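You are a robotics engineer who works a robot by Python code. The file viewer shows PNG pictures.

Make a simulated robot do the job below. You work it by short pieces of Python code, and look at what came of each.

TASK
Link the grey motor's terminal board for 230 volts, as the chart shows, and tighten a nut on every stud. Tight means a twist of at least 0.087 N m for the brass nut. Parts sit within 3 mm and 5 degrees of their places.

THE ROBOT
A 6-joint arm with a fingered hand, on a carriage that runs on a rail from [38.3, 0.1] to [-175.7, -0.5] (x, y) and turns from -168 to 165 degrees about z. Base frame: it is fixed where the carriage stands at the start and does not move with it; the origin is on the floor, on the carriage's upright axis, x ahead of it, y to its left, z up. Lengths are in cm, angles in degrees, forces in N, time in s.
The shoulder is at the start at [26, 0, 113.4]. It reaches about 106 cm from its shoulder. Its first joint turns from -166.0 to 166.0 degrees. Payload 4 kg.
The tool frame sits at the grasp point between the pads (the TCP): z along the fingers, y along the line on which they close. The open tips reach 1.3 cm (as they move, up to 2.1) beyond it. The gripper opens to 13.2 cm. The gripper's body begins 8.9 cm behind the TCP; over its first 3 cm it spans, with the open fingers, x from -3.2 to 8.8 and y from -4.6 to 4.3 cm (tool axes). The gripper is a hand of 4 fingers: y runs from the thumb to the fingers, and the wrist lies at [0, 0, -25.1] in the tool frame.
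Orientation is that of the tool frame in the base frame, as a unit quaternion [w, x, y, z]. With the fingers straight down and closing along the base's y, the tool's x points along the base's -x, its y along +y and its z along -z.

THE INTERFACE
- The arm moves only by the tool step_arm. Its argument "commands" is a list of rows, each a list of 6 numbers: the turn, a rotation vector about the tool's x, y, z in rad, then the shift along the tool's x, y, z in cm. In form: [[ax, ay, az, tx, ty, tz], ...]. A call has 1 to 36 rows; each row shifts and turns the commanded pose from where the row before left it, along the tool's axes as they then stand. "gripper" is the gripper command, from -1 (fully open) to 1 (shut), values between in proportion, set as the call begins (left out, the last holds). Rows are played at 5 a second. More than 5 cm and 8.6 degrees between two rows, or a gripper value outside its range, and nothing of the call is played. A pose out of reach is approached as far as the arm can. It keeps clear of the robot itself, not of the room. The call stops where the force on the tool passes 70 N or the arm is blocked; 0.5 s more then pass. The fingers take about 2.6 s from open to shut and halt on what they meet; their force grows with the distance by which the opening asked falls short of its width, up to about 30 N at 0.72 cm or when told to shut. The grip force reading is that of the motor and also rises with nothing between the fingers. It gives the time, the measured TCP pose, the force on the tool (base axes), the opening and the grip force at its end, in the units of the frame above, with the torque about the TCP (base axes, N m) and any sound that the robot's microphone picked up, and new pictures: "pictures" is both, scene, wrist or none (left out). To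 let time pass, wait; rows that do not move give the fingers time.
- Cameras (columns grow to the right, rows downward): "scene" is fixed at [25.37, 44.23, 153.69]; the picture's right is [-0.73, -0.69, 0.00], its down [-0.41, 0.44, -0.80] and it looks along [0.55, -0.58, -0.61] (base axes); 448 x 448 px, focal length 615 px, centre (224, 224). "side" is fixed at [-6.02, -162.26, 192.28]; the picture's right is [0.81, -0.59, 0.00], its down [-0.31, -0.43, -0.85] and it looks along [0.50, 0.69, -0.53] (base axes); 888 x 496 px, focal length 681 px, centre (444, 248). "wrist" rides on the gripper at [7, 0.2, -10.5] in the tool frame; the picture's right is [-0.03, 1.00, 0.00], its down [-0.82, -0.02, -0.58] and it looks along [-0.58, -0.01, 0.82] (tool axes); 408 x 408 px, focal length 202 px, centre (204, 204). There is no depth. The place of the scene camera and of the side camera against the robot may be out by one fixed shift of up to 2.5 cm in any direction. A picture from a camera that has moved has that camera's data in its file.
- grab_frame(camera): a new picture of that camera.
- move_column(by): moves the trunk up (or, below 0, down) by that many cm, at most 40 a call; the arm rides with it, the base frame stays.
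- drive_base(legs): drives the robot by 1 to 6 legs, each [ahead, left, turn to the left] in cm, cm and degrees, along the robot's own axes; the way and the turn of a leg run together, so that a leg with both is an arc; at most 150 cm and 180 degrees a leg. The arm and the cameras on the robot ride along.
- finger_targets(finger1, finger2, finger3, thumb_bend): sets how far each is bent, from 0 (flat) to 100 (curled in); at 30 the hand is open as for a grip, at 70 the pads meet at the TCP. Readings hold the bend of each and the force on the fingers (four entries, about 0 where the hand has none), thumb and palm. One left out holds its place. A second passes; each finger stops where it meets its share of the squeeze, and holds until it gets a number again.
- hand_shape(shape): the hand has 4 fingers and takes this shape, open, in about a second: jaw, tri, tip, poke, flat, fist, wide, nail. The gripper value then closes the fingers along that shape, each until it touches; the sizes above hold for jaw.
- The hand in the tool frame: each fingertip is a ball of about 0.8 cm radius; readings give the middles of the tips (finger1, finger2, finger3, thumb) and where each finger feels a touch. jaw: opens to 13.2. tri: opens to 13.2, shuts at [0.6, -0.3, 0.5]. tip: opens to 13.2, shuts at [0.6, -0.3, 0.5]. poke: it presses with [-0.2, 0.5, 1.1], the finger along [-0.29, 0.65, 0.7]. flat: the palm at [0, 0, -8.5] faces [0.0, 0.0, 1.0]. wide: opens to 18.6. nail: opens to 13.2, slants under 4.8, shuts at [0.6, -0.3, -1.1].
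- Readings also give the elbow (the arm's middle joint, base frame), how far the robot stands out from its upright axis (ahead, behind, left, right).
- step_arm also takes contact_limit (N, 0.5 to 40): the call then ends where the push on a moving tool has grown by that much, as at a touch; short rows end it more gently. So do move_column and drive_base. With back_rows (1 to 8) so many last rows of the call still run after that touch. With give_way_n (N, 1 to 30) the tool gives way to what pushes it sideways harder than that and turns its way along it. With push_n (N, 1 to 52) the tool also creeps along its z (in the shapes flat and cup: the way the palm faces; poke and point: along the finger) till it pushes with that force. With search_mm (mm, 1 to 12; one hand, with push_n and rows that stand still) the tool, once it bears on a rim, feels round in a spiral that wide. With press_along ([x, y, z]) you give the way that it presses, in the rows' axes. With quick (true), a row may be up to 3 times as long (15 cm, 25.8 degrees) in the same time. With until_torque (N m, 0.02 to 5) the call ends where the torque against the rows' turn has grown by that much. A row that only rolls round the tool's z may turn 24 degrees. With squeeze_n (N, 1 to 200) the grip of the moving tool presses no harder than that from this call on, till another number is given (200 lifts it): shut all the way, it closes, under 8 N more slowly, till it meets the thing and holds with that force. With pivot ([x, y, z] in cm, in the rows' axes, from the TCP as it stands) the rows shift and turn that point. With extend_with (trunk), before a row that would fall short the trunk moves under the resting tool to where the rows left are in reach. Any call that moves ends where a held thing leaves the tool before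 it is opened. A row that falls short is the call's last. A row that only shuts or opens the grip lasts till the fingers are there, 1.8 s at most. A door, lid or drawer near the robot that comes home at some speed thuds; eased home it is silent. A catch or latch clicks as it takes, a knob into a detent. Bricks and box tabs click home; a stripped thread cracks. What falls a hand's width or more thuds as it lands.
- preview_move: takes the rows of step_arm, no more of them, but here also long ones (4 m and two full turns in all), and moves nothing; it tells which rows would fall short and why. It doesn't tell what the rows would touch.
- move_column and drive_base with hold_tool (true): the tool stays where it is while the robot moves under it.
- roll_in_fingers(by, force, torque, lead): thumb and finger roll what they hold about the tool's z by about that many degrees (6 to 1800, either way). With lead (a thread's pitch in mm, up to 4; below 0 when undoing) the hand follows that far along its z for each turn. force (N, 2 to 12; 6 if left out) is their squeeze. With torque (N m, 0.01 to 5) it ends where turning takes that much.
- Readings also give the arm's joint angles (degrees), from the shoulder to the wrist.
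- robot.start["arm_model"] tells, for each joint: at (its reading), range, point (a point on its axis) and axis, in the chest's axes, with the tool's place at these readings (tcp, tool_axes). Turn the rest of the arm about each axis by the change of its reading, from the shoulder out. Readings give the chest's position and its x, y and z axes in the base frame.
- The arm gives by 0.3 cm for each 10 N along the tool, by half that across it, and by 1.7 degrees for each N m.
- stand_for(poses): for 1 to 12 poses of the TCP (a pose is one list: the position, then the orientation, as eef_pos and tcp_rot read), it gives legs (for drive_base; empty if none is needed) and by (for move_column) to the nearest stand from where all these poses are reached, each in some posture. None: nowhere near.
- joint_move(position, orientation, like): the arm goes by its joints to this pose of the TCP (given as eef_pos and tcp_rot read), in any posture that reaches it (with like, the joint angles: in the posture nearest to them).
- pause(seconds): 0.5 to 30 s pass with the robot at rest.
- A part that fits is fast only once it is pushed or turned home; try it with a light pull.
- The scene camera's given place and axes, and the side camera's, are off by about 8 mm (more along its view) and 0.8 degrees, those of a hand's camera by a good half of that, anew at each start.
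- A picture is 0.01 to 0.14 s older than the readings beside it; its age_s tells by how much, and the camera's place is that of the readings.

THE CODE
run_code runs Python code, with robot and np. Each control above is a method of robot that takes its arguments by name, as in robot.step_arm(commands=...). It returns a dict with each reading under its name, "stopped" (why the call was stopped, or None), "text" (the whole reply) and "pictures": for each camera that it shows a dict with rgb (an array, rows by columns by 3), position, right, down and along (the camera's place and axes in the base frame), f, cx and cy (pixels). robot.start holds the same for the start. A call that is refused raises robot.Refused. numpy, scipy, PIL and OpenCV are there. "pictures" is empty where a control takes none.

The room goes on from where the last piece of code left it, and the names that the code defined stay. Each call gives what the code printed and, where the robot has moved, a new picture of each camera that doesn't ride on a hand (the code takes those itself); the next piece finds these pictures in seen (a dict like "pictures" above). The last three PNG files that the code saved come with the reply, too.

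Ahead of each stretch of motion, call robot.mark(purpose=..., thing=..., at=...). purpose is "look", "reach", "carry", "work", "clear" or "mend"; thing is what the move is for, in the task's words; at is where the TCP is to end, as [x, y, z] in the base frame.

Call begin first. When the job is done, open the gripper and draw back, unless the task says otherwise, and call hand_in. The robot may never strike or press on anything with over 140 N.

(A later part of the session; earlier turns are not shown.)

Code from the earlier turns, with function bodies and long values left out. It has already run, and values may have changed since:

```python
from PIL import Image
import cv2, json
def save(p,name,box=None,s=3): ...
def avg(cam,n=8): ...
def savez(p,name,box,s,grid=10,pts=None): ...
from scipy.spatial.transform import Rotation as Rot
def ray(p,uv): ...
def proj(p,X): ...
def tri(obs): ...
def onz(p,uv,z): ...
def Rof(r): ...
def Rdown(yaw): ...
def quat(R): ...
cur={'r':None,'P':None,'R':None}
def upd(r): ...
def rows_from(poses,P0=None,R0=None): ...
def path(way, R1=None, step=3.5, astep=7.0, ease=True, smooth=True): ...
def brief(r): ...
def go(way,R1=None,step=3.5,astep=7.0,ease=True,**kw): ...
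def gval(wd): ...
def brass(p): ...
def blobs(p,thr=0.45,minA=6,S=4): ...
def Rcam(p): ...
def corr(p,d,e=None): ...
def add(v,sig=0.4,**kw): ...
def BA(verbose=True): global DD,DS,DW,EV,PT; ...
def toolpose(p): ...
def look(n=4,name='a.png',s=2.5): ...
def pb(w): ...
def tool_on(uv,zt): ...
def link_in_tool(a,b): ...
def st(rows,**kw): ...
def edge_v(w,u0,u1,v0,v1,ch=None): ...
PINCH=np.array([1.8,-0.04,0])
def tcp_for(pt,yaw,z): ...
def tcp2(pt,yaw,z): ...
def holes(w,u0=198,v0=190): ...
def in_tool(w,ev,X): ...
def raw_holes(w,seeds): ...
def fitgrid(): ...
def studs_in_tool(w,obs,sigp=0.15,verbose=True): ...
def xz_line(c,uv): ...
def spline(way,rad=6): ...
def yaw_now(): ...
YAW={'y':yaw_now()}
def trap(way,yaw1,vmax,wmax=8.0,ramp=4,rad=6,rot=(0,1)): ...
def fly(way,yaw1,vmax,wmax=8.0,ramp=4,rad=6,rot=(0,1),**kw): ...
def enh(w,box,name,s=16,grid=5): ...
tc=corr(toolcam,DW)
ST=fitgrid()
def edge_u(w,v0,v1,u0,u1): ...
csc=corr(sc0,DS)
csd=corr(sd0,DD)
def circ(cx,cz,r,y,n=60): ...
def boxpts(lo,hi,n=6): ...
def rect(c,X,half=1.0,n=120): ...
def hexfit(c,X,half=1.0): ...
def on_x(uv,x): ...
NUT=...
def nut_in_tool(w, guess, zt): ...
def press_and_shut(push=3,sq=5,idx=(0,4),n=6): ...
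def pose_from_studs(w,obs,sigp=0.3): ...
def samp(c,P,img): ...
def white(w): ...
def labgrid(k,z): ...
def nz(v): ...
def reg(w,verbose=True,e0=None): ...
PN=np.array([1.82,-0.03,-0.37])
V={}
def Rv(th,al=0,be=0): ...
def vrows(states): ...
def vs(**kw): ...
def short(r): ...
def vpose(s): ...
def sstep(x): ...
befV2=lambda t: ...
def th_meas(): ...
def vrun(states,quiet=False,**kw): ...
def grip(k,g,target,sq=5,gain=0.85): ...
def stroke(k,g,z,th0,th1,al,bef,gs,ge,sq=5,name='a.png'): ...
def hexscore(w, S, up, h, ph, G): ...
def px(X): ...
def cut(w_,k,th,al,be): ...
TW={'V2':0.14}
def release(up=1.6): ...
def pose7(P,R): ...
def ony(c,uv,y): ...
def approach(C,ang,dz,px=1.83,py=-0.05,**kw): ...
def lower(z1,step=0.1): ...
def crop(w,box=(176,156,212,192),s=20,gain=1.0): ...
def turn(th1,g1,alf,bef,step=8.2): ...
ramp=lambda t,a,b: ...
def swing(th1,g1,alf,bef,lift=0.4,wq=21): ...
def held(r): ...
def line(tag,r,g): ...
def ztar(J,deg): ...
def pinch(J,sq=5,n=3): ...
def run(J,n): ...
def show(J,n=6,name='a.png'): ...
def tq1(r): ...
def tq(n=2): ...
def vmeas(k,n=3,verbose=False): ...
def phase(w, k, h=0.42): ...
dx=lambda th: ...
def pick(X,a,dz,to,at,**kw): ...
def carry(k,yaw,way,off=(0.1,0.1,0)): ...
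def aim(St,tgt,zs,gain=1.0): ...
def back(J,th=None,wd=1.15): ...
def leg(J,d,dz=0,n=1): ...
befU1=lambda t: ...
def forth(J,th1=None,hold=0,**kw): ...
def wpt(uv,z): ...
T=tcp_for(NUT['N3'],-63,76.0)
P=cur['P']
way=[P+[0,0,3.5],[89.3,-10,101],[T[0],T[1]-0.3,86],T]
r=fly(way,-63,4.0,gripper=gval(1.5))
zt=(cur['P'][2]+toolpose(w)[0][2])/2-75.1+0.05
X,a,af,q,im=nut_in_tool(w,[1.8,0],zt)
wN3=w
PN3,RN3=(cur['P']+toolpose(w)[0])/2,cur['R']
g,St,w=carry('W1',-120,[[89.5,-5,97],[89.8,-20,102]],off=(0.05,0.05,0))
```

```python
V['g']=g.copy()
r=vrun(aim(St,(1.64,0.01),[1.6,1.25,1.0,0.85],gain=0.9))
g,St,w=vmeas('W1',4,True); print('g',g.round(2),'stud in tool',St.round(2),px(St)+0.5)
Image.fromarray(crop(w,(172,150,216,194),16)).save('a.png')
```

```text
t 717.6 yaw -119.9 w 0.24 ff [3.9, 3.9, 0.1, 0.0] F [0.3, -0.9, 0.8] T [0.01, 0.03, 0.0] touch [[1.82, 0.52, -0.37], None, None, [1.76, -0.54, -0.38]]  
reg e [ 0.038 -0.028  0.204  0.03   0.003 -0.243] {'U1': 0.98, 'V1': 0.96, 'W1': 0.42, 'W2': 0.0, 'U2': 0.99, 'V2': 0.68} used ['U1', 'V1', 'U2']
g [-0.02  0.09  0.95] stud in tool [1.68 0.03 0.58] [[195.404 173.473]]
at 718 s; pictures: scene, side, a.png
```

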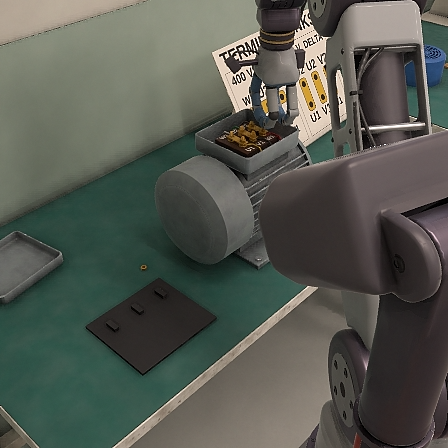

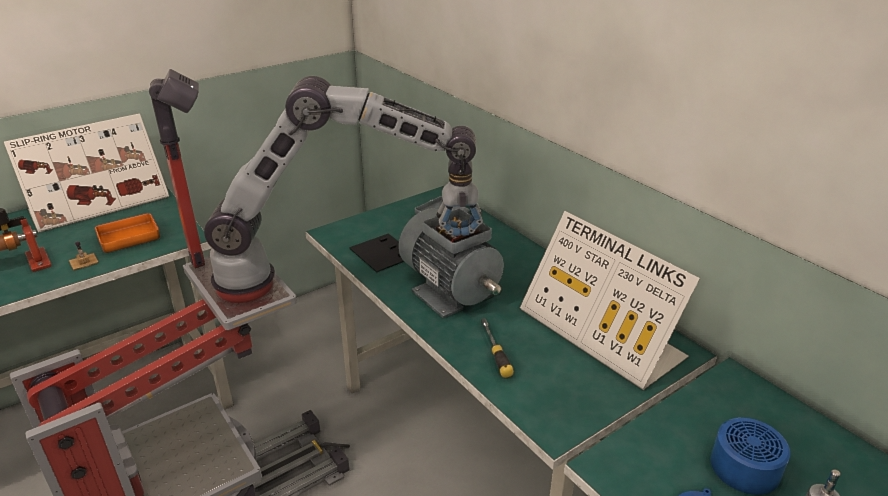

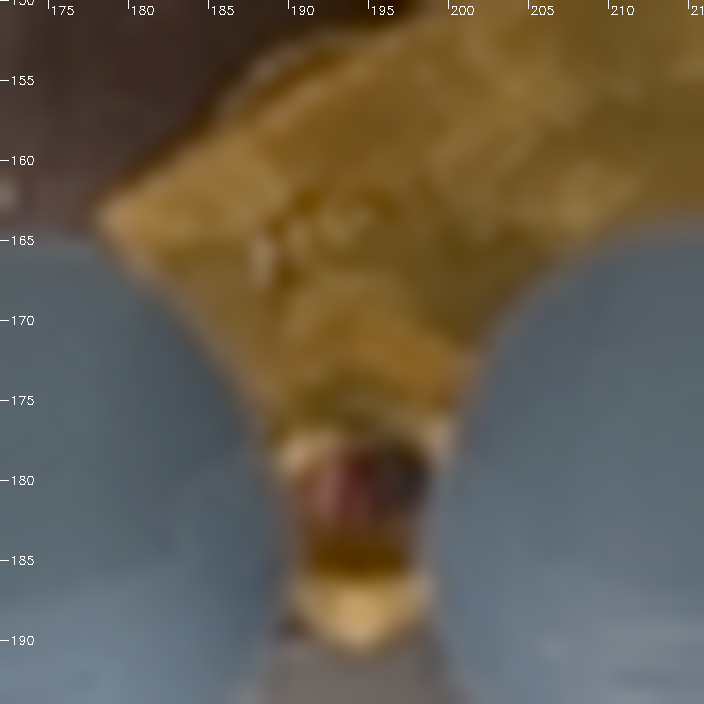

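```python
V['g']=g.copy()
r=vrun(aim(St,(1.65,0.02),[0.82,0.7,0.58,0.46,0.34,0.22,0.1,0.0,-0.1]),contact_limit=2.2)
g,St,w=vmeas('W1',4,True); print('g',g.round(2),'stud in tool',St.round(2),px(St)+0.5)
Image.fromarray(crop(w,(172,150,216,194),16)).save('a.png')
```

```text
t 720.2 yaw -119.9 w 0.24 ff [4.3, 4.5, 0.0, 0.0] F [-1.0, -1.5, 0.7] T [-0.02, 0.01, 0.0] touch [[1.84, 0.47, -0.41], None, None, [1.8, -0.49, -0.4]] stopped in row 9: the force on the tool changed by as much as was asked; the commanded pose now lies on the row's line, as far along as the tool got 
reg e [ 0.084  0.059  0.221  0.038 -0.    -0.309] {'U1': 0.98, 'V1': 0.87, 'W1': 0.15, 'W2': 0.0, 'U2': 0.99, 'V2': 0.68} used ['U1', 'V1', 'U2']
g [ 0.01  0.19 -0.01] stud in tool [ 1.58  0.06 -0.38] [[195.483 182.559]]
at 720 s; pictures: scene, side, a.png
```

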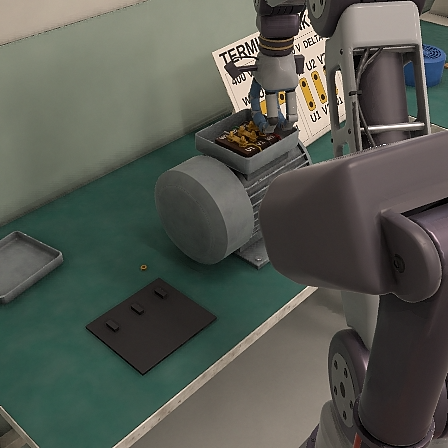

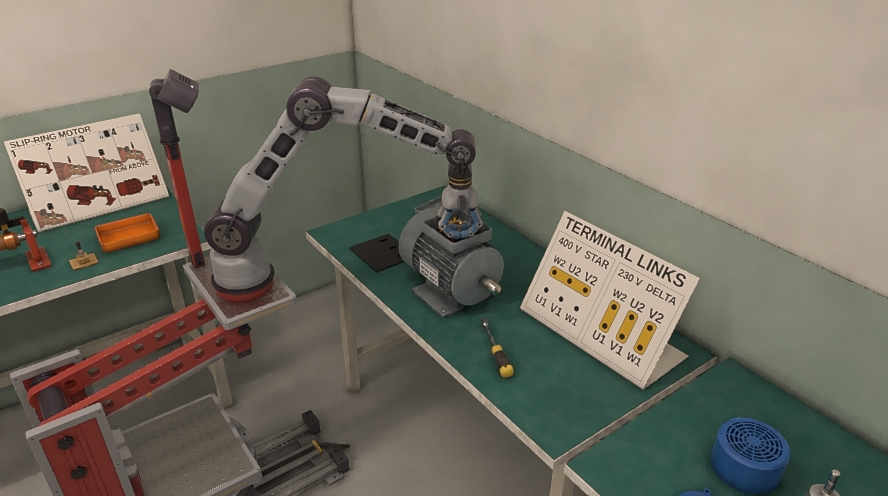

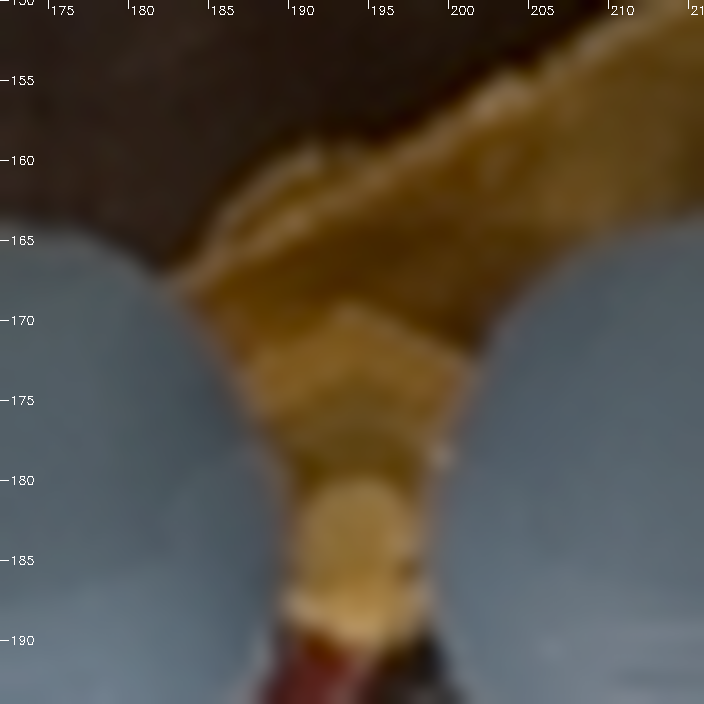

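```python
robot.mark(purpose='work',thing='brass nut on stud W1',at=[89.9,-34.1,96.9])
V['g']=g.copy()
befW1=lambda t:(-5-6*ramp(t,-60,-78))*(1-ramp(t,-106,-135))+11*ramp(t,-135,-164)
JW1=J=dict(k='W1',th0=-60,th1=-240,al=8,be=befW1,cap=-0.48,deg=0,os=np.array([0,0,-0.03]),oe=np.array([0,0,-0.06]),pics=[])
def first(J,alf,bef,sink=0.18):
    g0=V['g'].copy(); th0=V['th']; sts=turn(J['th1'],g0,alf,bef)
    for s in sts:
        s['g']=Rot.from_euler('z',s['th']-th0,degrees=True).apply([g0[0],g0[1],0])*(1-0.4*ramp(s['th'],th0,th0-40))+[0,0,g0[2]-sink*ramp(s['th'],th0,th0-60)]
    r=vrun(sts,quiet=True,contact_limit=12); g,St,w=vmeas(J['k'],3); J['deg']=abs(V['th']-th0); line('%4d  '%J['deg'],r,g)
    J['oe']=(V['g']-g)*[0.7,0.7,0.3]+[0,0,-0.02]; return r
r=first(J,lambda t:8*ramp(t,-140,-200),lambda t:11*ramp(t,-145,-180))
if not r['stopped']: print(run(J,3))
show(J)
```

```text
120   t 724.0 g [ 0.05  0.02 -0.24] w 0.28 ff [5.8, 5.7, 0.0, 0.0] F [-0.6 -0.3  2.3] tw 0.013 [1.81, 0.48, -0.38] [1.95, -0.42, -0.43]   
  open t 727.6 g [-0.08  0.01 -0.23] w 1.19 ff [0.1, 0.0, 0.1, 0.0] F [-0.5  0.5  0.3] tw 0.017 None None   
  shut t 729.0 g [-0.02  0.01 -0.23] w 0.35 ff [4.5, 4.2, 0.0, 0.0] F [ 0.2 -0.3  1.2] tw 0.031 [1.95, 0.44, -0.56] [2.02, -0.47, -0.65]   
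 300   t 734.2 g [-0.02 -0.02 -0.22] w 0.27 ff [4.5, 5.9, 0.1, 0.0] F [1.  0.6 1.5] tw 0.017 [1.8, 0.49, -0.41] [2.03, -0.62, -0.4]   
  open t 737.8 g [-0.   -0.1  -0.34] w 1.13 ff [0.0, 0.1, 0.0, 0.0] F [ 0.3  0.5 -0.4] tw 0.010 None None   
  shut t 738.9 g [-0.   -0.02 -0.27] w 0.28 ff [4.2, 3.9, 0.0, 0.0] F [ 0.2 -0.2  0.9] tw 0.021 [1.76, 0.43, -0.52] [2.02, -0.47, -0.57]   
 480   t 744.1 g [-0.06  0.06 -0.3 ] w 0.23 ff [4.8, 7.2, 0.0, 0.0] F [-0.6  2.6  3.2] tw 0.023 [1.85, 0.35, -0.4] [2.02, -0.71, -0.42]   
  open t 747.8 g [ 0.   -0.11 -0.31] w 1.07 ff [0.0, 0.0, 0.0, 0.0] F [1.  0.5 0.2] tw 0.012 None None   
  shut t 749.1 g [ 0.   -0.03 -0.31] w 0.3 ff [5.1, 4.8, 0.0, 0.0] F [ 0.8 -0.5  1.6] tw 0.017 [1.86, 0.52, -0.46] [2.08, -0.54, -0.47]   
 660   t 754.4 g [ 0.    0.24 -0.6 ] w 0.3 ff [5.0, 6.8, 0.0, 0.0] F [-1.7  3.7  3.8] tw -0.029 [1.91, 0.37, -0.42] [2.04, -0.62, -0.46]   
True
at 754 s; pictures: scene, side, a.png
```

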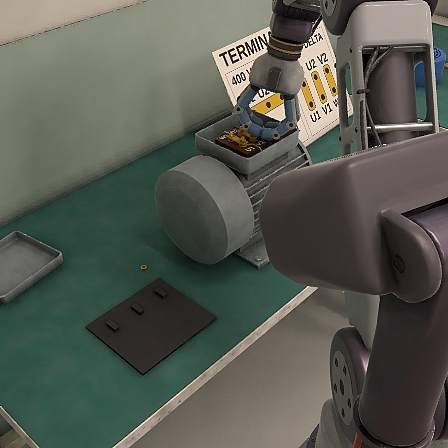

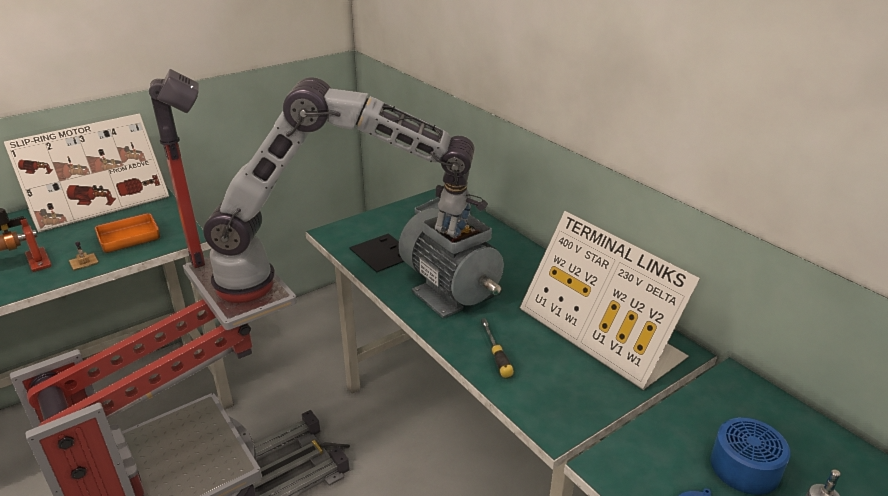

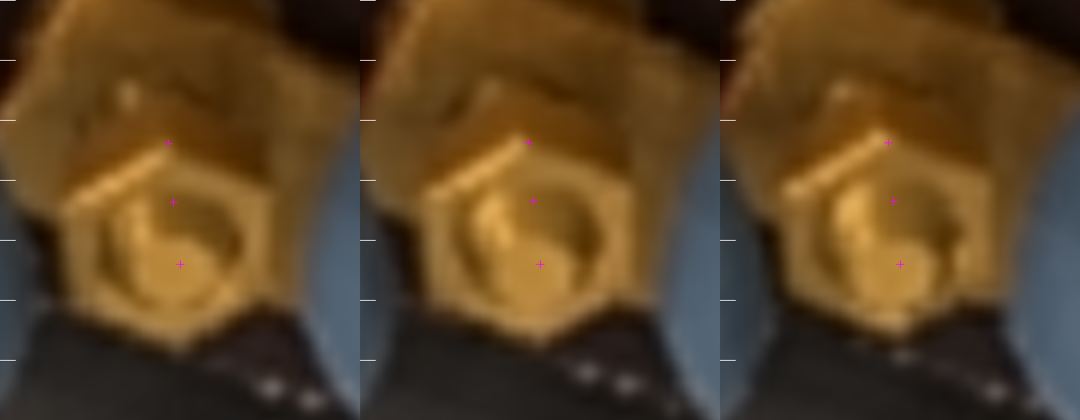

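```python
def forth(J,th1=None,hold=0,**kw):
    th1=J['th1'] if th1 is None else th1; th0=V['th']; f=(th1-th0)/(J['th1']-th0); z=ztar(J,J['deg']+abs(th1-th0))
    ge=V['g']+f*(J['oe']+[0,0,ztar(J,J['deg']+abs(J['th1']-th0))]-V['g'])
    sts=turn(th1,ge,J['al'],J['be']); r=vrun(sts+[sts[-1]]*hold,quiet=True,**({'contact_limit':14}|kw)); J['deg']+=abs(V['th']-th0)
    g,St,w=vmeas(J['k'],2); J['w1']=w
    if abs(th1-J['th1'])<1 and not r['stopped']:
        F=np.array(r['wrist_force']); J['oe']=J['oe']+np.clip(np.r_[0.018*F[:2],0.02*(F[2]-2.5)],-.1,.1)
    line('%4d  '%J['deg'],r,g); return r
def pinch(J,sq=5,n=3):
    err=J['g']-[0,0,ztar(J,J['deg'])]; d=-0.75*err*(np.abs(err)>0.07); s0=vs(g=V['g']+d)
    r=vrun([s0]*n,quiet=True,gripper=1,squeeze_n=sq)
    if not held(r): r=vrun([s0]*2,quiet=True)
    line('  shut',r,J['g']+d); return r
J['oe']=J['oe']+[0,0.09,-0.04]
ok=run(J,4); print(ok)
if ok:
    J['cap']=-0.5; r=back(J); Image.fromarray(np.hstack([crop(J['w']),cv2.resize(phase(J['w'],'W1',0.45),None,fx=2,fy=2)])).save('b.png')
show(J)
```

```text
open t 758.5 g [-0.03 -0.06 -0.29] w 1.12 ff [0.0, 0.0, 0.1, 0.0] F [ 0.  -0.4  1. ] tw -0.014 None None   
  shut t 760.0 g [-0.03 -0.06 -0.29] w 0.22 ff [5.5, 5.5, 0.1, 0.0] F [ 0.2 -0.2  1.1] tw 0.031 [1.95, 0.58, -0.42] [2.04, -0.47, -0.37]   
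 840   t 765.4 g [-0.12 -0.06 -0.29] w 0.22 ff [4.6, 5.3, 0.0, 0.0] F [-0.4  2.7  0.9] tw -0.031 [1.94, 0.34, -0.39] [1.96, -0.6, -0.45]   
  open t 769.0 g [-0.08 -0.15 -0.42] w 1.06 ff [0.0, 0.0, 0.0, 0.0] F [ 0.  -0.7  0.1] tw 0.013 None None   
  shut t 770.0 g [-0.02 -0.04 -0.42] w 0.25 ff [5.4, 4.1, 0.0, 0.0] F [ 0.6 -0.1  1.5] tw -0.002 [1.79, 0.48, -0.55] [1.91, -0.51, -0.49]   
1020   t 775.3 g [-0.09  0.07 -0.48] w 0.18 ff [5.9, 7.2, 0.0, 0.1] F [-0.2  0.4  4. ] tw -0.001 [1.76, 0.44, -0.33] [1.87, -0.64, -0.27]   
  open t 778.9 g [-0.06  0.04 -0.49] w 1.12 ff [0.0, 0.0, 0.1, 0.0] F [-0.1  0.4 -0.1] tw 0.012 None None   
  shut t 780.2 g [-0.06  0.04 -0.49] w 0.35 ff [5.4, 3.6, 0.1, 0.0] F [0.2 0.1 0.6] tw -0.006 [1.73, 0.43, -0.54] [1.89, -0.66, -0.5]   
1200   t 785.5 g [-0.14  0.08 -0.47] w 0.23 ff [4.7, 5.5, 0.0, 0.0] F [-1.8  2.7  0.8] tw 0.061 [1.68, 0.29, -0.42] [1.89, -0.75, -0.37]   
  open t 789.1 g [ 0.02 -0.07 -0.53] w 1.11 ff [0.1, 0.0, 0.0, 0.0] F [-0.5 -0.3 -1. ] tw -0.012 None None   
  shut t 790.5 g [ 0.02 -0.07 -0.53] w 0.26 ff [5.3, 4.6, 0.0, 0.1] F [ 0.4 -0.2  1.3] tw -0.006 [1.82, 0.4, -0.51] [1.98, -0.66, -0.55]   
1380   t 795.9 g [-0.14  0.12 -0.54] w 0.18 ff [5.4, 7.6, 0.0, 0.0] F [-0.7  4.3  3. ] tw 0.036 [1.77, 0.28, -0.41] [2.07, -0.73, -0.28]   
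True
  open t 800.0 g [-0.07 -0.06 -0.51] w 1.14 ff [0.1, 0.0, 0.0, 0.0] F [0.  0.1 0.1] tw -0.039 None None
at 800 s; pictures: scene, side, b.png, a.png
```

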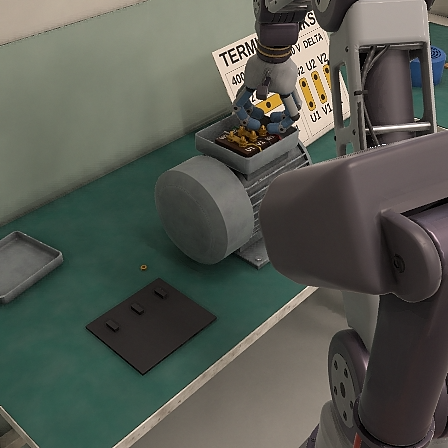

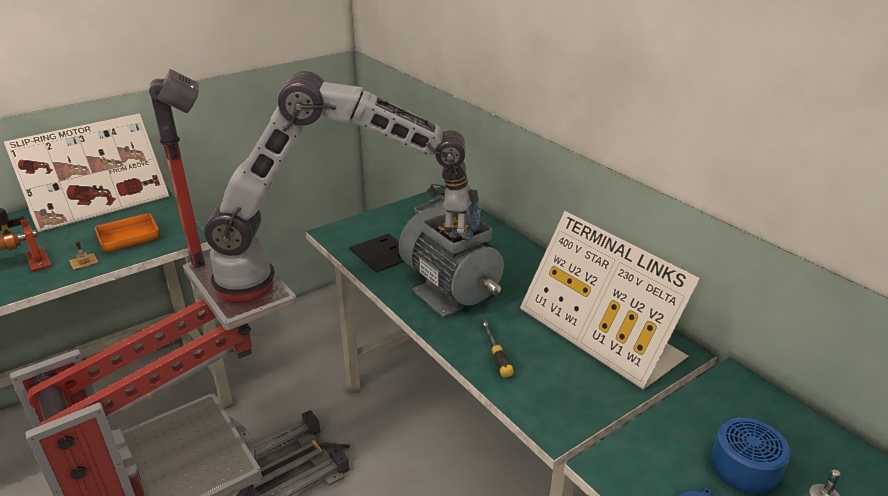

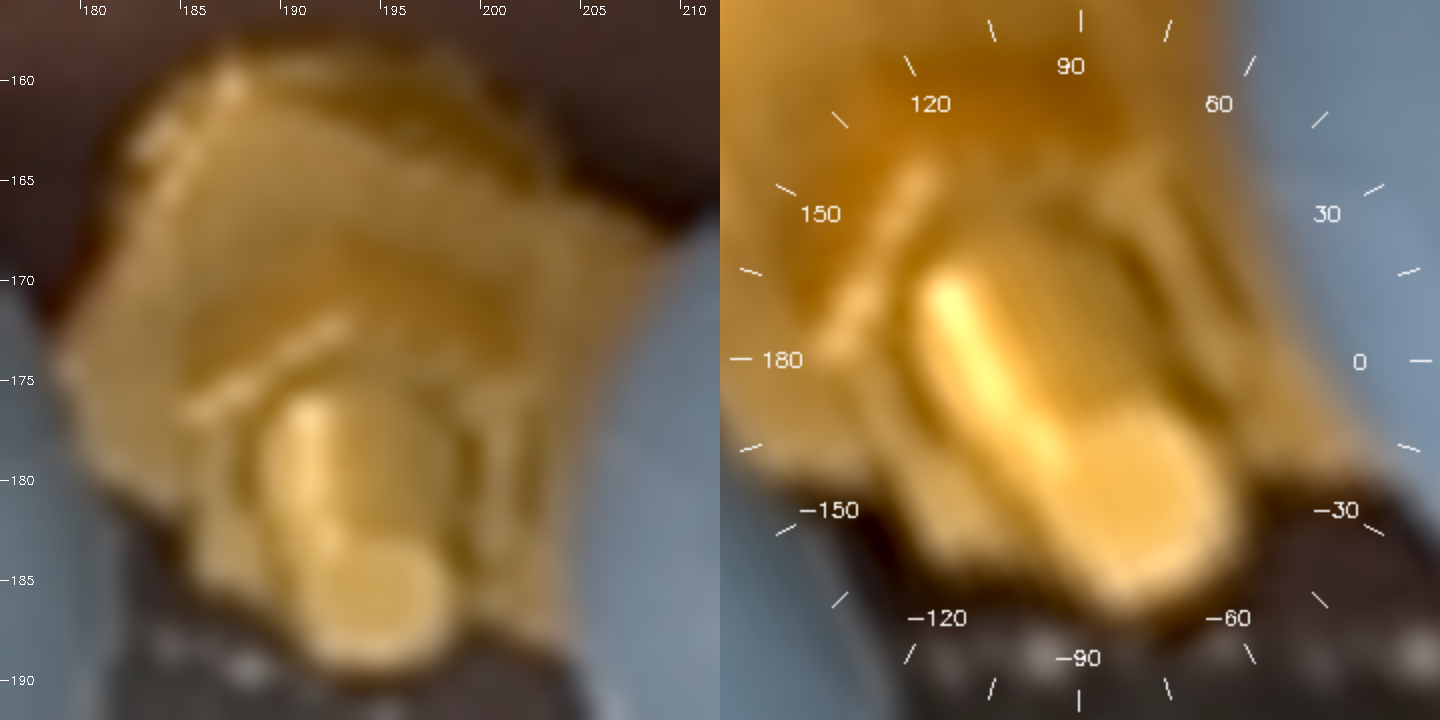

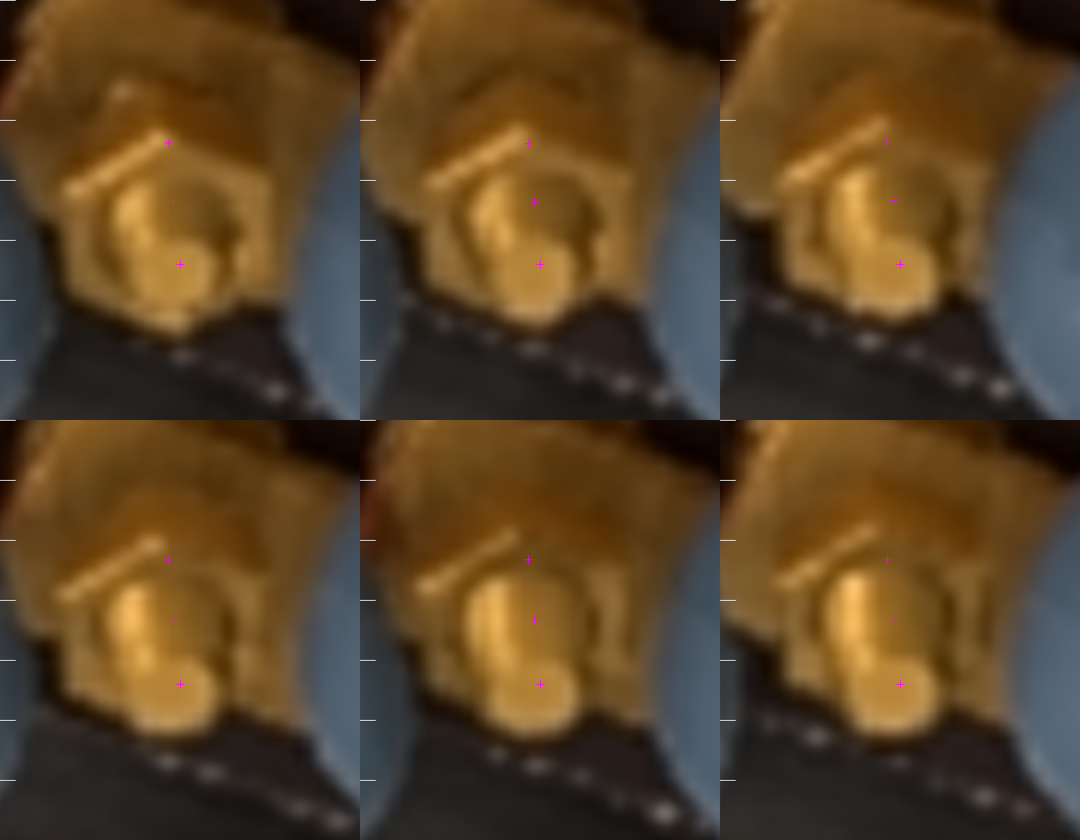

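```python
J['cap']=-0.53; r=pinch(J,22,7)
t=leg(J,56,-0.05,n=1)
Image.fromarray(np.vstack(J['ph'][-1:])).resize((1440,720)).save('a.png')
```

```text
shut t 802.3 g [-0.07 -0.06 -0.51] w 0.14 ff [13.1, 12.0, 0.0, 0.1] F [ 0.5 -0.2  1.7] tw 0.016 [1.76, 0.46, -0.42] [2.1, -0.53, -0.44]   
1436   t 805.1 g [-0.16 -0.02 -0.39] w 0.08 ff [20.5, 22.5, 0.1, 0.0] F [-2.2  1.2  3.4] tw 0.179 [1.86, 0.58, -0.29] [2.19, -0.54, -0.43]   
    twists [0.179 0.138] -4.4
at 806 s; pictures: scene, side, a.png
```

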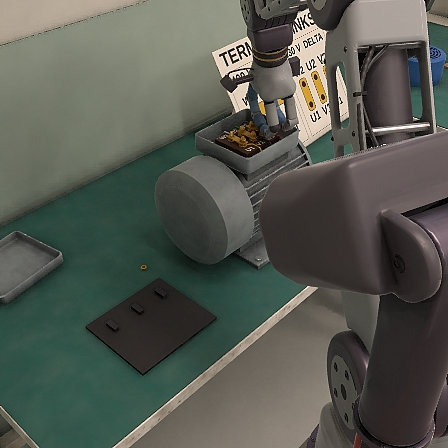

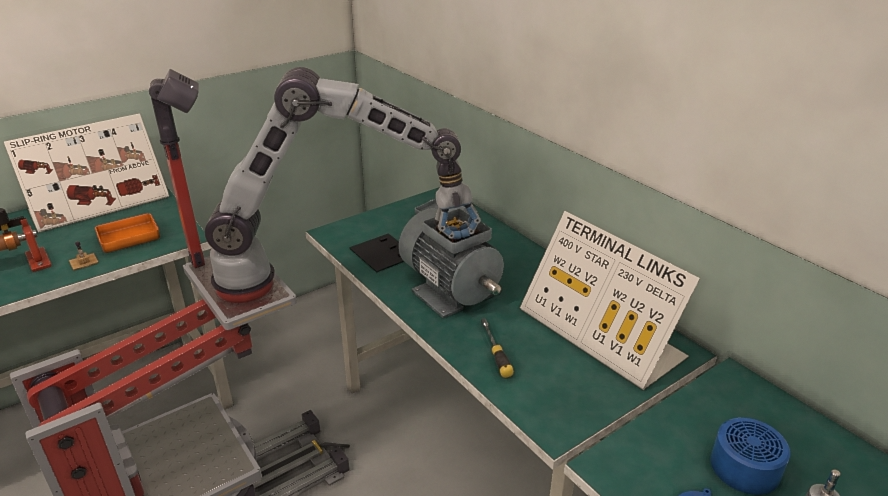

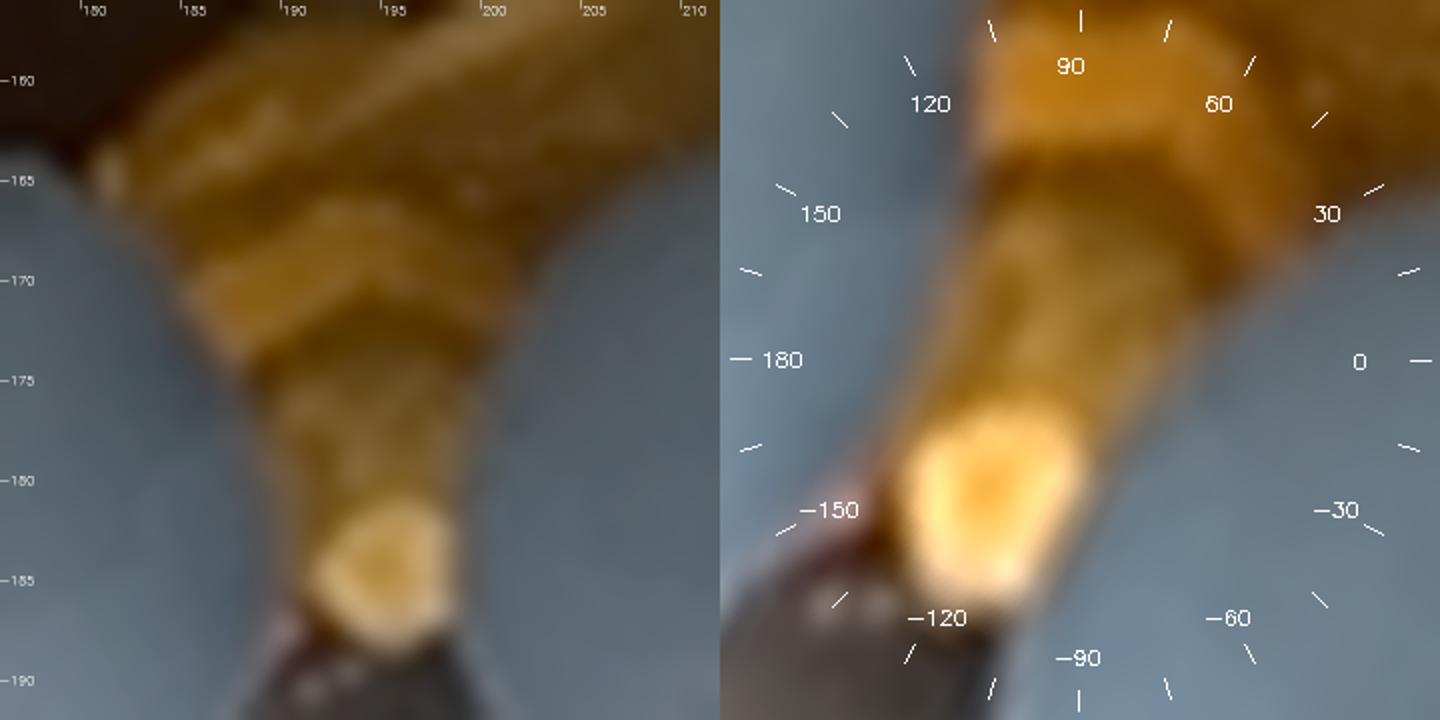

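```python
TW['W1']=0.16
zt=PN3[2]-74.5+0.05
X1=tool_on((238.5,280.7),zt); X1,a1,af,q,im=nut_in_tool(wN3,X1[:2],zt); N1=PN3+RN3.apply(X1); print(N1.round(2),(-63.3-a1)%60,af,q)
Image.fromarray(cv2.resize(np.clip(im,0,255).astype('uint8'),None,fx=4,fy=4)).save('b.png')
sc=avg('scene',6); sd=avg('side',6)
print(onz(csc,(143.5,267.5),74.45))
savez(sc,'a.png',(120,140,260,300),6,grid=10)
savez(wN3,'c.png',(100,260,300,360),5,grid=10)
```

```text
[ 98.02 -10.23  74.41] 9.979413173683788 1.2414707726082161 0.0366159784246112
[ 98.003 -10.244  74.45 ]
at 806 s; pictures: b.png, a.png, c.png
```

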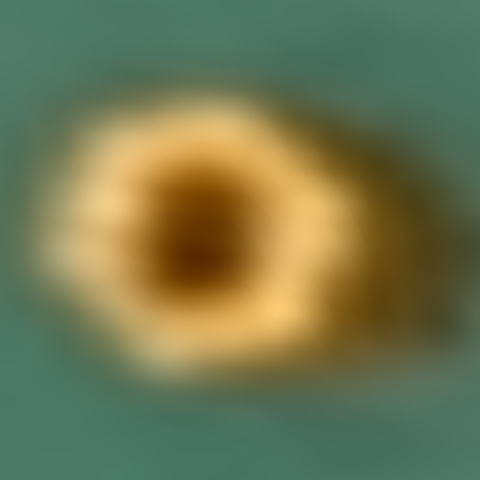

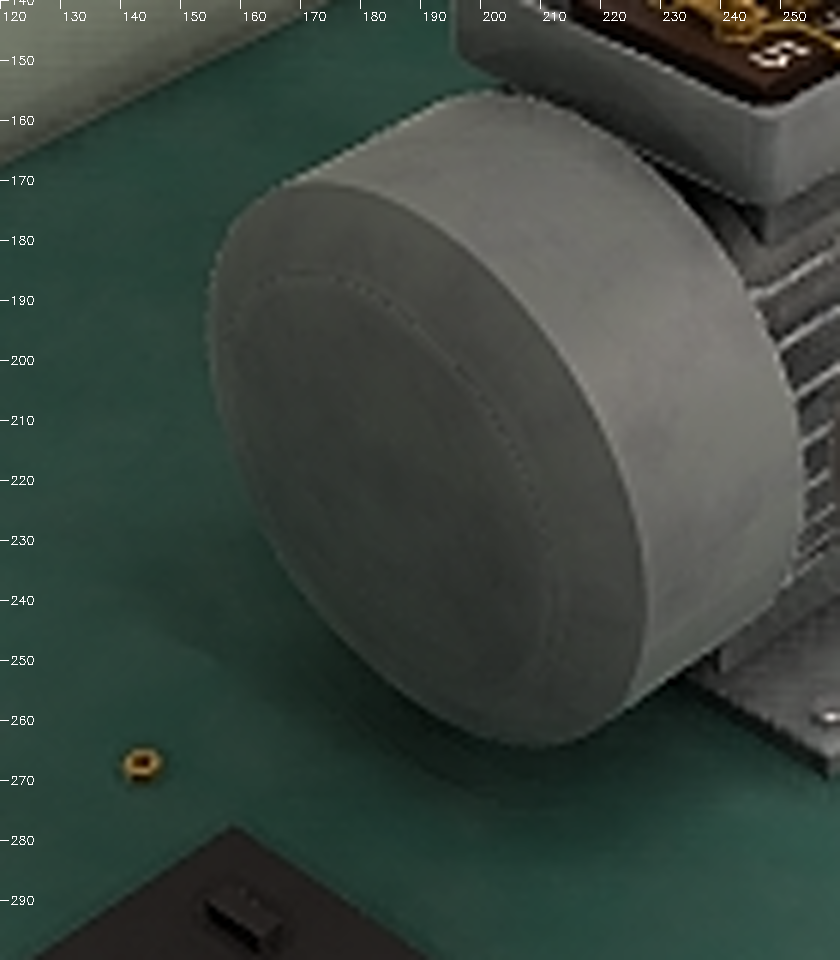

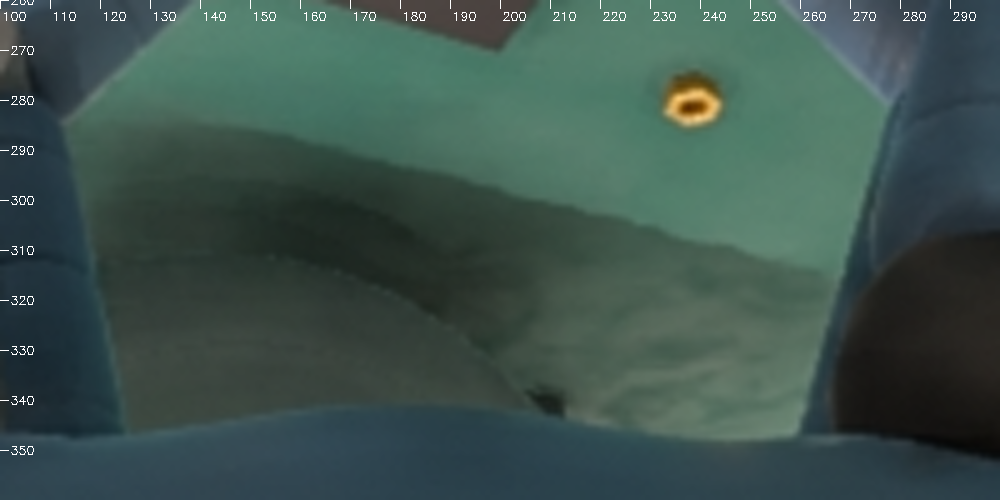

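```python
P,R=cur['P'],cur['R']
box=np.array([[x,y,z] for x in (6.0,8.8) for y in (-1.3,1.7) for z in (-10,-13)])
pts=[proj(csc,P+R.apply(b)) for b in box]; print(np.round(pts,1))
savez(sc,'a.png',(205,10,315,140),8,grid=10,pts=[np.array(p)[:2] for p in pts])
pts=[proj(csd,P+R.apply(b)) for b in box]
savez(sd,'b.png',(415,160,490,245),11,grid=10,pts=[np.array(p)[:2] for p in pts])
def handpts():
    S=[]
    for x in (1.8,-1.8):
        for s in (1,-1):
            ch=[(1.55,-1.1,0.8),(3.5,-1.9,0.95),(5.1,-4.7,1.15),(3.3,-9.5,1.35)]
            for a,b in zip(ch[:-1],ch[1:]):
                for u in np.linspace(0,1,6): y,z,r_=np.array(a)*(1-u)+np.array(b)*u; S.append((x,s*y,z,r_,0))
    for x in (-2.2,2.2):
        for y in (-3.4,3.4):
            for z in (-10,-13): S.append((x,y,z,1.3,1))
    for b in box: S.append((*b,0,2))
    for y in (-2,2): S.append((-5.3,y,-12,0,3))
    return np.array(S)
HP=handpts()
def cover_dist(Q):
    rr=np.hypot(Q[:,0]-92.2,Q[:,2]-85); y=Q[:,1]; prof=np.array([[0,-16],[7.4,-16],[9.5,-17.6],[9.5,-24.6]]); d=np.full(len(Q),99.)
    for a,b in zip(prof[:-1],prof[1:]):
        q=np.stack([rr,y],1); t=np.clip((q-a)@(b-a)/((b-a)@(b-a)),0,1); d=np.minimum(d,np.linalg.norm(q-a-t[:,None]*(b-a),axis=1))
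    inside=(y<-16)&(rr<np.interp(-y,[16,17.6],[7.4,9.5])); return np.where(inside,-d,d)
NUT['N1']=(98.01,-10.24,47)
for th in (0,10,20,30,35,40,47,55):
    o=[]
    for be in (0,5):
        Rr=Rv(th,0,be); Pp=np.array([98.01,-10.24,74.05])-Rr.apply(PN)
        d=np.min([cover_dist(Pp+[0,0,h]+Rr.apply(HP[:,:3]))-HP[:,3] for h in (0,1.3,2.7)],0); o.append([round(float(d[HP[:,4]==k].min()),1) for k in range(4)])
    print(th,o)
```

```text
[[240.7  96. ]
 [239.6  81.3]
 [234.2  86.9]
 [233.   72.3]
 [225.7 100.6]
 [224.2  86. ]
 [219.4  91.3]
 [217.8  76.8]]
0 [[-0.5, 1.1, 4.5, 6.4], [-0.1, 1.9, 5.3, 7.2]]
10 [[-0.3, 1.1, 3.3, 7.5], [0.0, 1.9, 4.1, 8.2]]
20 [[0.3, 1.2, 2.2, 8.6], [0.4, 2.0, 3.0, 9.1]]
30 [[0.9, 1.4, 1.2, 9.4], [1.1, 2.1, 1.9, 9.9]]
35 [[1.3, 1.5, 0.7, 9.8], [1.4, 2.2, 1.4, 10.3]]
40 [[1.6, 1.6, 0.3, 10.2], [1.8, 2.3, 0.9, 10.6]]
47 [[2.1, 1.9, -0.2, 10.7], [2.2, 2.5, 0.4, 11.1]]
55 [[2.6, 2.3, -0.7, 11.2], [2.7, 2.7, -0.2, 11.5]]
at 806 s; pictures: a.png, b.png
```

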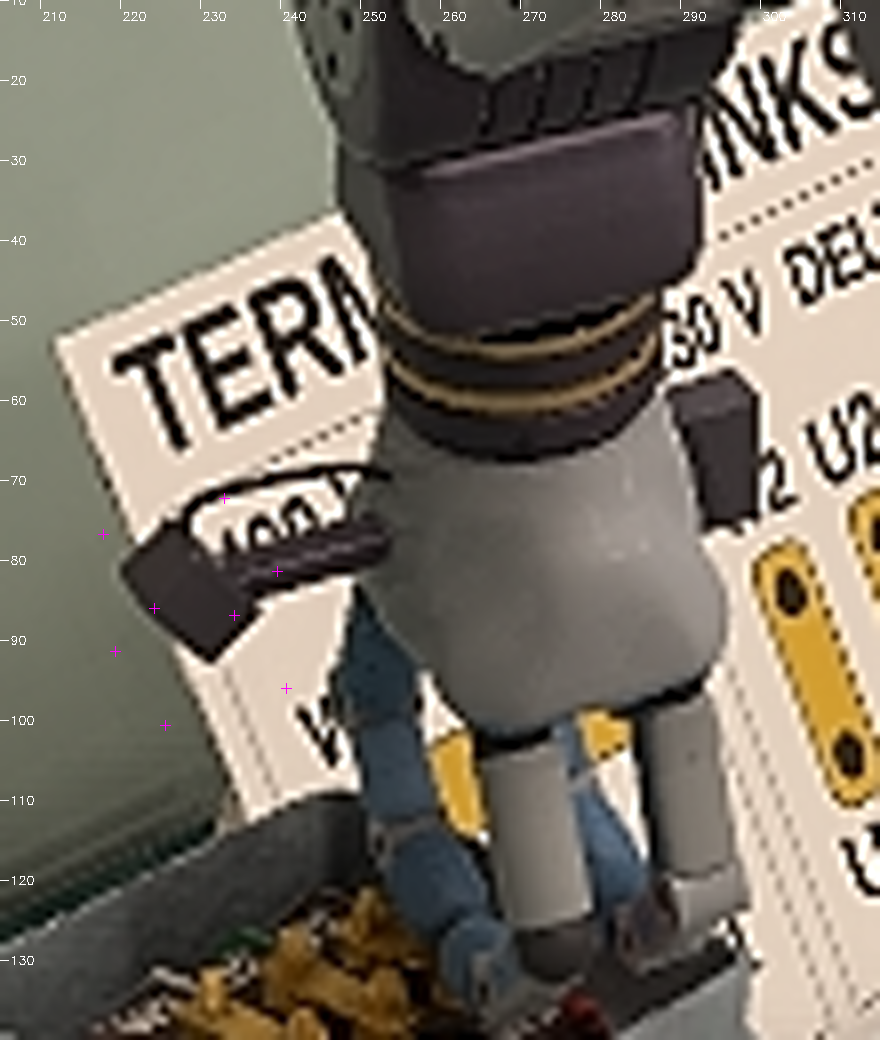

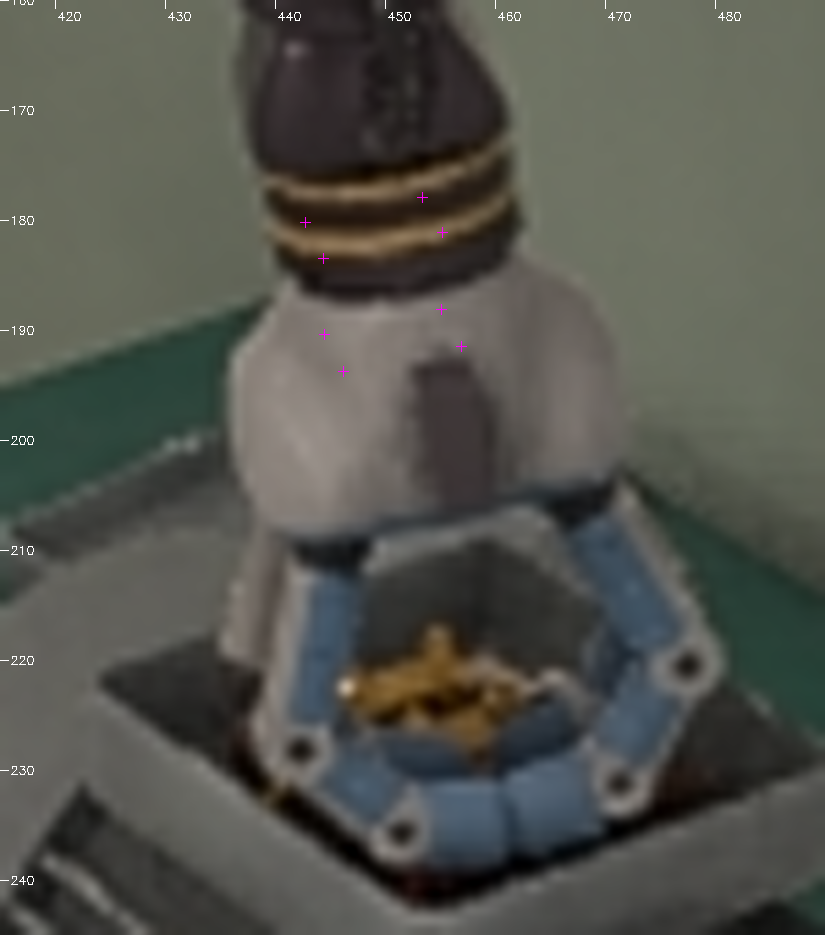

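```python
import inspect
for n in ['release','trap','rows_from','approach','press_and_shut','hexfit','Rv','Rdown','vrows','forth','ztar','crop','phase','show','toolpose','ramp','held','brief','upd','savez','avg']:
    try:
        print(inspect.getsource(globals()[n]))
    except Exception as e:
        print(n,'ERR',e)
print(PINCH,PN,cur['P'],YAW); print(type(HP), HP.keys() if isinstance(HP,dict) else np.shape(HP))
print(tc)
```

```text
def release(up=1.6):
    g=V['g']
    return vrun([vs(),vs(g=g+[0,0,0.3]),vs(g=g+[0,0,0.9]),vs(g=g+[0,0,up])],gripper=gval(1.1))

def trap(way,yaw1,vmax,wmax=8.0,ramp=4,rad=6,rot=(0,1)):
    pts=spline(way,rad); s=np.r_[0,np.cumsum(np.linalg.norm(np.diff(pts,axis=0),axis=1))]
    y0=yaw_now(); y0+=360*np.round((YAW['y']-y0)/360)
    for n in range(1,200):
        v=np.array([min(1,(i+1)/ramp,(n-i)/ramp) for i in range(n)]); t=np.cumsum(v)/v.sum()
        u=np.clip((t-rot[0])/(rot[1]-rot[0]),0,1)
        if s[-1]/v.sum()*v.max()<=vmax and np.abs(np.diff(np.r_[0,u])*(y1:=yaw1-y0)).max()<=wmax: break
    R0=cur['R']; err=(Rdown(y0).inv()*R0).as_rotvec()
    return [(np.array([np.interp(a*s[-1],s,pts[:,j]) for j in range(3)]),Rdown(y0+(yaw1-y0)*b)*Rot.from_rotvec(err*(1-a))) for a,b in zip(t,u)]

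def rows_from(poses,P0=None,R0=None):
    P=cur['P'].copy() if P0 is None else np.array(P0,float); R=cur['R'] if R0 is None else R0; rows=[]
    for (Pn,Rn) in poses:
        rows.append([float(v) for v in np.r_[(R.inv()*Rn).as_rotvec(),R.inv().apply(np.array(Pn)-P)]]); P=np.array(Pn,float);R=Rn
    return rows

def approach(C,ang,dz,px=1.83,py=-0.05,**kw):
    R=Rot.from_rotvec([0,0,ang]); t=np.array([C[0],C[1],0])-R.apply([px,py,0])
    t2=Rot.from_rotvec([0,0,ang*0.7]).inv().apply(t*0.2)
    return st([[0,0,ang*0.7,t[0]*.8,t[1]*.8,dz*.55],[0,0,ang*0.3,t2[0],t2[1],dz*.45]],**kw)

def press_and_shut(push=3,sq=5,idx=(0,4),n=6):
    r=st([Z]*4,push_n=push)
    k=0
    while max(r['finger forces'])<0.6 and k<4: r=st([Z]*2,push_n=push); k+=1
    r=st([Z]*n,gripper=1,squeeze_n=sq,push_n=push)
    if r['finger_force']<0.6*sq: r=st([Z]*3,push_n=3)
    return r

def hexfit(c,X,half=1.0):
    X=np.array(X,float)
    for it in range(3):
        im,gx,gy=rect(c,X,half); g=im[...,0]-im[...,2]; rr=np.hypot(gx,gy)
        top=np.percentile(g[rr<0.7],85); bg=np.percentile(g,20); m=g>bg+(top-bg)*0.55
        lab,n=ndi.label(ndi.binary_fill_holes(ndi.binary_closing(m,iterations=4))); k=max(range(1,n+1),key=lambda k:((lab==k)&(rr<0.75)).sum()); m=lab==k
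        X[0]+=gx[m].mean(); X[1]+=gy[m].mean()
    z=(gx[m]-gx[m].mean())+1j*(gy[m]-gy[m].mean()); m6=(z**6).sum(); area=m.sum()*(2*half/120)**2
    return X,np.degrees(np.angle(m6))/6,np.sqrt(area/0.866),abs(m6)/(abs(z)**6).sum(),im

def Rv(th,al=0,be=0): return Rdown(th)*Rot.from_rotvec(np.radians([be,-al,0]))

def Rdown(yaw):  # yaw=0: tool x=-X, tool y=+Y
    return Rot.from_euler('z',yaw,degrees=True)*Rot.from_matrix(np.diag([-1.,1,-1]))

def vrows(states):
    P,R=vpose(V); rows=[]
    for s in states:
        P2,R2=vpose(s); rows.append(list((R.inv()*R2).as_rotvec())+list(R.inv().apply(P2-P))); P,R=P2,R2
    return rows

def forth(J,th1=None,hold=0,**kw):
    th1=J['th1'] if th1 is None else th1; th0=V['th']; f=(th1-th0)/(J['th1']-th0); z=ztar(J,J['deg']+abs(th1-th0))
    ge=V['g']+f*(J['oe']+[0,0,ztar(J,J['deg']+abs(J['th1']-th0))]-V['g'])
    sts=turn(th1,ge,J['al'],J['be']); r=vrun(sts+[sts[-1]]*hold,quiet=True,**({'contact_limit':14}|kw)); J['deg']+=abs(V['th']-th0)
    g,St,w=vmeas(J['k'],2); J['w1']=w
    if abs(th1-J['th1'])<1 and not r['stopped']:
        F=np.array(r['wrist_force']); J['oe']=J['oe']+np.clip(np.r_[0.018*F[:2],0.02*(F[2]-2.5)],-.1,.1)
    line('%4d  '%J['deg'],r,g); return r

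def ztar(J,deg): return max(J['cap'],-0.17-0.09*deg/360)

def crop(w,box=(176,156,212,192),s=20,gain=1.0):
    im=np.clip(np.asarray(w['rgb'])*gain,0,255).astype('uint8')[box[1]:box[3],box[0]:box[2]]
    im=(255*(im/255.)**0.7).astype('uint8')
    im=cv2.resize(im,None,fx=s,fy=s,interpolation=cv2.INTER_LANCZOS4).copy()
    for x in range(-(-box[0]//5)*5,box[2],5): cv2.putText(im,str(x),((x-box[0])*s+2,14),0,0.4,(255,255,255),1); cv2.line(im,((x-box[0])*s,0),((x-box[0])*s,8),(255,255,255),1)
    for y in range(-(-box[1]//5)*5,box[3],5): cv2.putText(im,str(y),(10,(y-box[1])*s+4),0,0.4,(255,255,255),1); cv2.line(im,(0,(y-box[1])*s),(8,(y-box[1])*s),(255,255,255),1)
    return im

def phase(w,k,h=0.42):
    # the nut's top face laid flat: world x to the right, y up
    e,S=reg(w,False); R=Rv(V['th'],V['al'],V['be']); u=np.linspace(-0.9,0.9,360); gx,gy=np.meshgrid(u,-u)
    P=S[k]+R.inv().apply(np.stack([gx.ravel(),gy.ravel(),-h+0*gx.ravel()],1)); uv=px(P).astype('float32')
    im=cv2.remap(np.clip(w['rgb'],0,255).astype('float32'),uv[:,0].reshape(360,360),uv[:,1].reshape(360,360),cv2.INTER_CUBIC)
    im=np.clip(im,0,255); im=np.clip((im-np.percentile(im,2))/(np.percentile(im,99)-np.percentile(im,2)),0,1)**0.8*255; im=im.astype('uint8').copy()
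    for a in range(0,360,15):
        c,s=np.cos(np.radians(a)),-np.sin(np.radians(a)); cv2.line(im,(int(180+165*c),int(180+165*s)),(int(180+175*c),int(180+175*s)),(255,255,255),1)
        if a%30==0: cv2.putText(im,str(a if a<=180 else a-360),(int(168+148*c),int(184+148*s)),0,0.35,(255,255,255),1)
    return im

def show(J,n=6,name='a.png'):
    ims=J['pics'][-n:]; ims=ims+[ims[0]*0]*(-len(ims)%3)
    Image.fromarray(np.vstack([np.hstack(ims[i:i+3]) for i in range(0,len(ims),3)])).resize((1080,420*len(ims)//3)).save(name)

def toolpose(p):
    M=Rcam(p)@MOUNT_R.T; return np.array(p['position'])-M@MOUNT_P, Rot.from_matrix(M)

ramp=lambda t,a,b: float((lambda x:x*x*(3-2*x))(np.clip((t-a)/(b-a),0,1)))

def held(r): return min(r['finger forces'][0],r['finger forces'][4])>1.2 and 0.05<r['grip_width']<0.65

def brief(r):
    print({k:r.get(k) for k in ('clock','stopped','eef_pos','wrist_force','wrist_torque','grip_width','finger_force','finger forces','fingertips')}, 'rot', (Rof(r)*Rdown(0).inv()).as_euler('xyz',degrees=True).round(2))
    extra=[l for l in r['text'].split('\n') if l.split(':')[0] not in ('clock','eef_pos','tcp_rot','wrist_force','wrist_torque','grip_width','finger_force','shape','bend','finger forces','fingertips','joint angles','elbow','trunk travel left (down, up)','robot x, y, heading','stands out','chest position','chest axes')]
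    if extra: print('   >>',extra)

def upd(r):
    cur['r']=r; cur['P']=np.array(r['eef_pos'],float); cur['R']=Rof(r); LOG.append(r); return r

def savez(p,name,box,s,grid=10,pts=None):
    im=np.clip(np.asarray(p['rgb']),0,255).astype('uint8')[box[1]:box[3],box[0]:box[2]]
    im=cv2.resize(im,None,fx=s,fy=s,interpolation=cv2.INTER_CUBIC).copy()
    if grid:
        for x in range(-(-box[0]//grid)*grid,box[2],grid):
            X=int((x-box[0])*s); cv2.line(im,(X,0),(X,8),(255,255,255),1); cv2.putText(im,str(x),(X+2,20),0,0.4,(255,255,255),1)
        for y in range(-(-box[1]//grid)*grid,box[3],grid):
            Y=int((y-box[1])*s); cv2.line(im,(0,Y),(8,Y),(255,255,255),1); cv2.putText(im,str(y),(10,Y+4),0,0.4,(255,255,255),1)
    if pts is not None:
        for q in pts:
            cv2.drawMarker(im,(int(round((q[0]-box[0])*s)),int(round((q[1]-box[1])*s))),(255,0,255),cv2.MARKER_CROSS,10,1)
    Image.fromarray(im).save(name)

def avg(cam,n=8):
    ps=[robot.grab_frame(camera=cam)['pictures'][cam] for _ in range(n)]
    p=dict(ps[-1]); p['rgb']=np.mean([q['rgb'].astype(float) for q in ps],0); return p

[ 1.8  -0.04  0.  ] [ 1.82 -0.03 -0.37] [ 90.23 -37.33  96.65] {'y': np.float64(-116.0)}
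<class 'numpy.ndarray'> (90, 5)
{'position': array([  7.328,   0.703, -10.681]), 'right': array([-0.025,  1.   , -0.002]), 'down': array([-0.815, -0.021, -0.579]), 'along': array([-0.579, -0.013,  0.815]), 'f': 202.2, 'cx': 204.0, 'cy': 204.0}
at 806 s; pictures: none, as the robot has not moved
```

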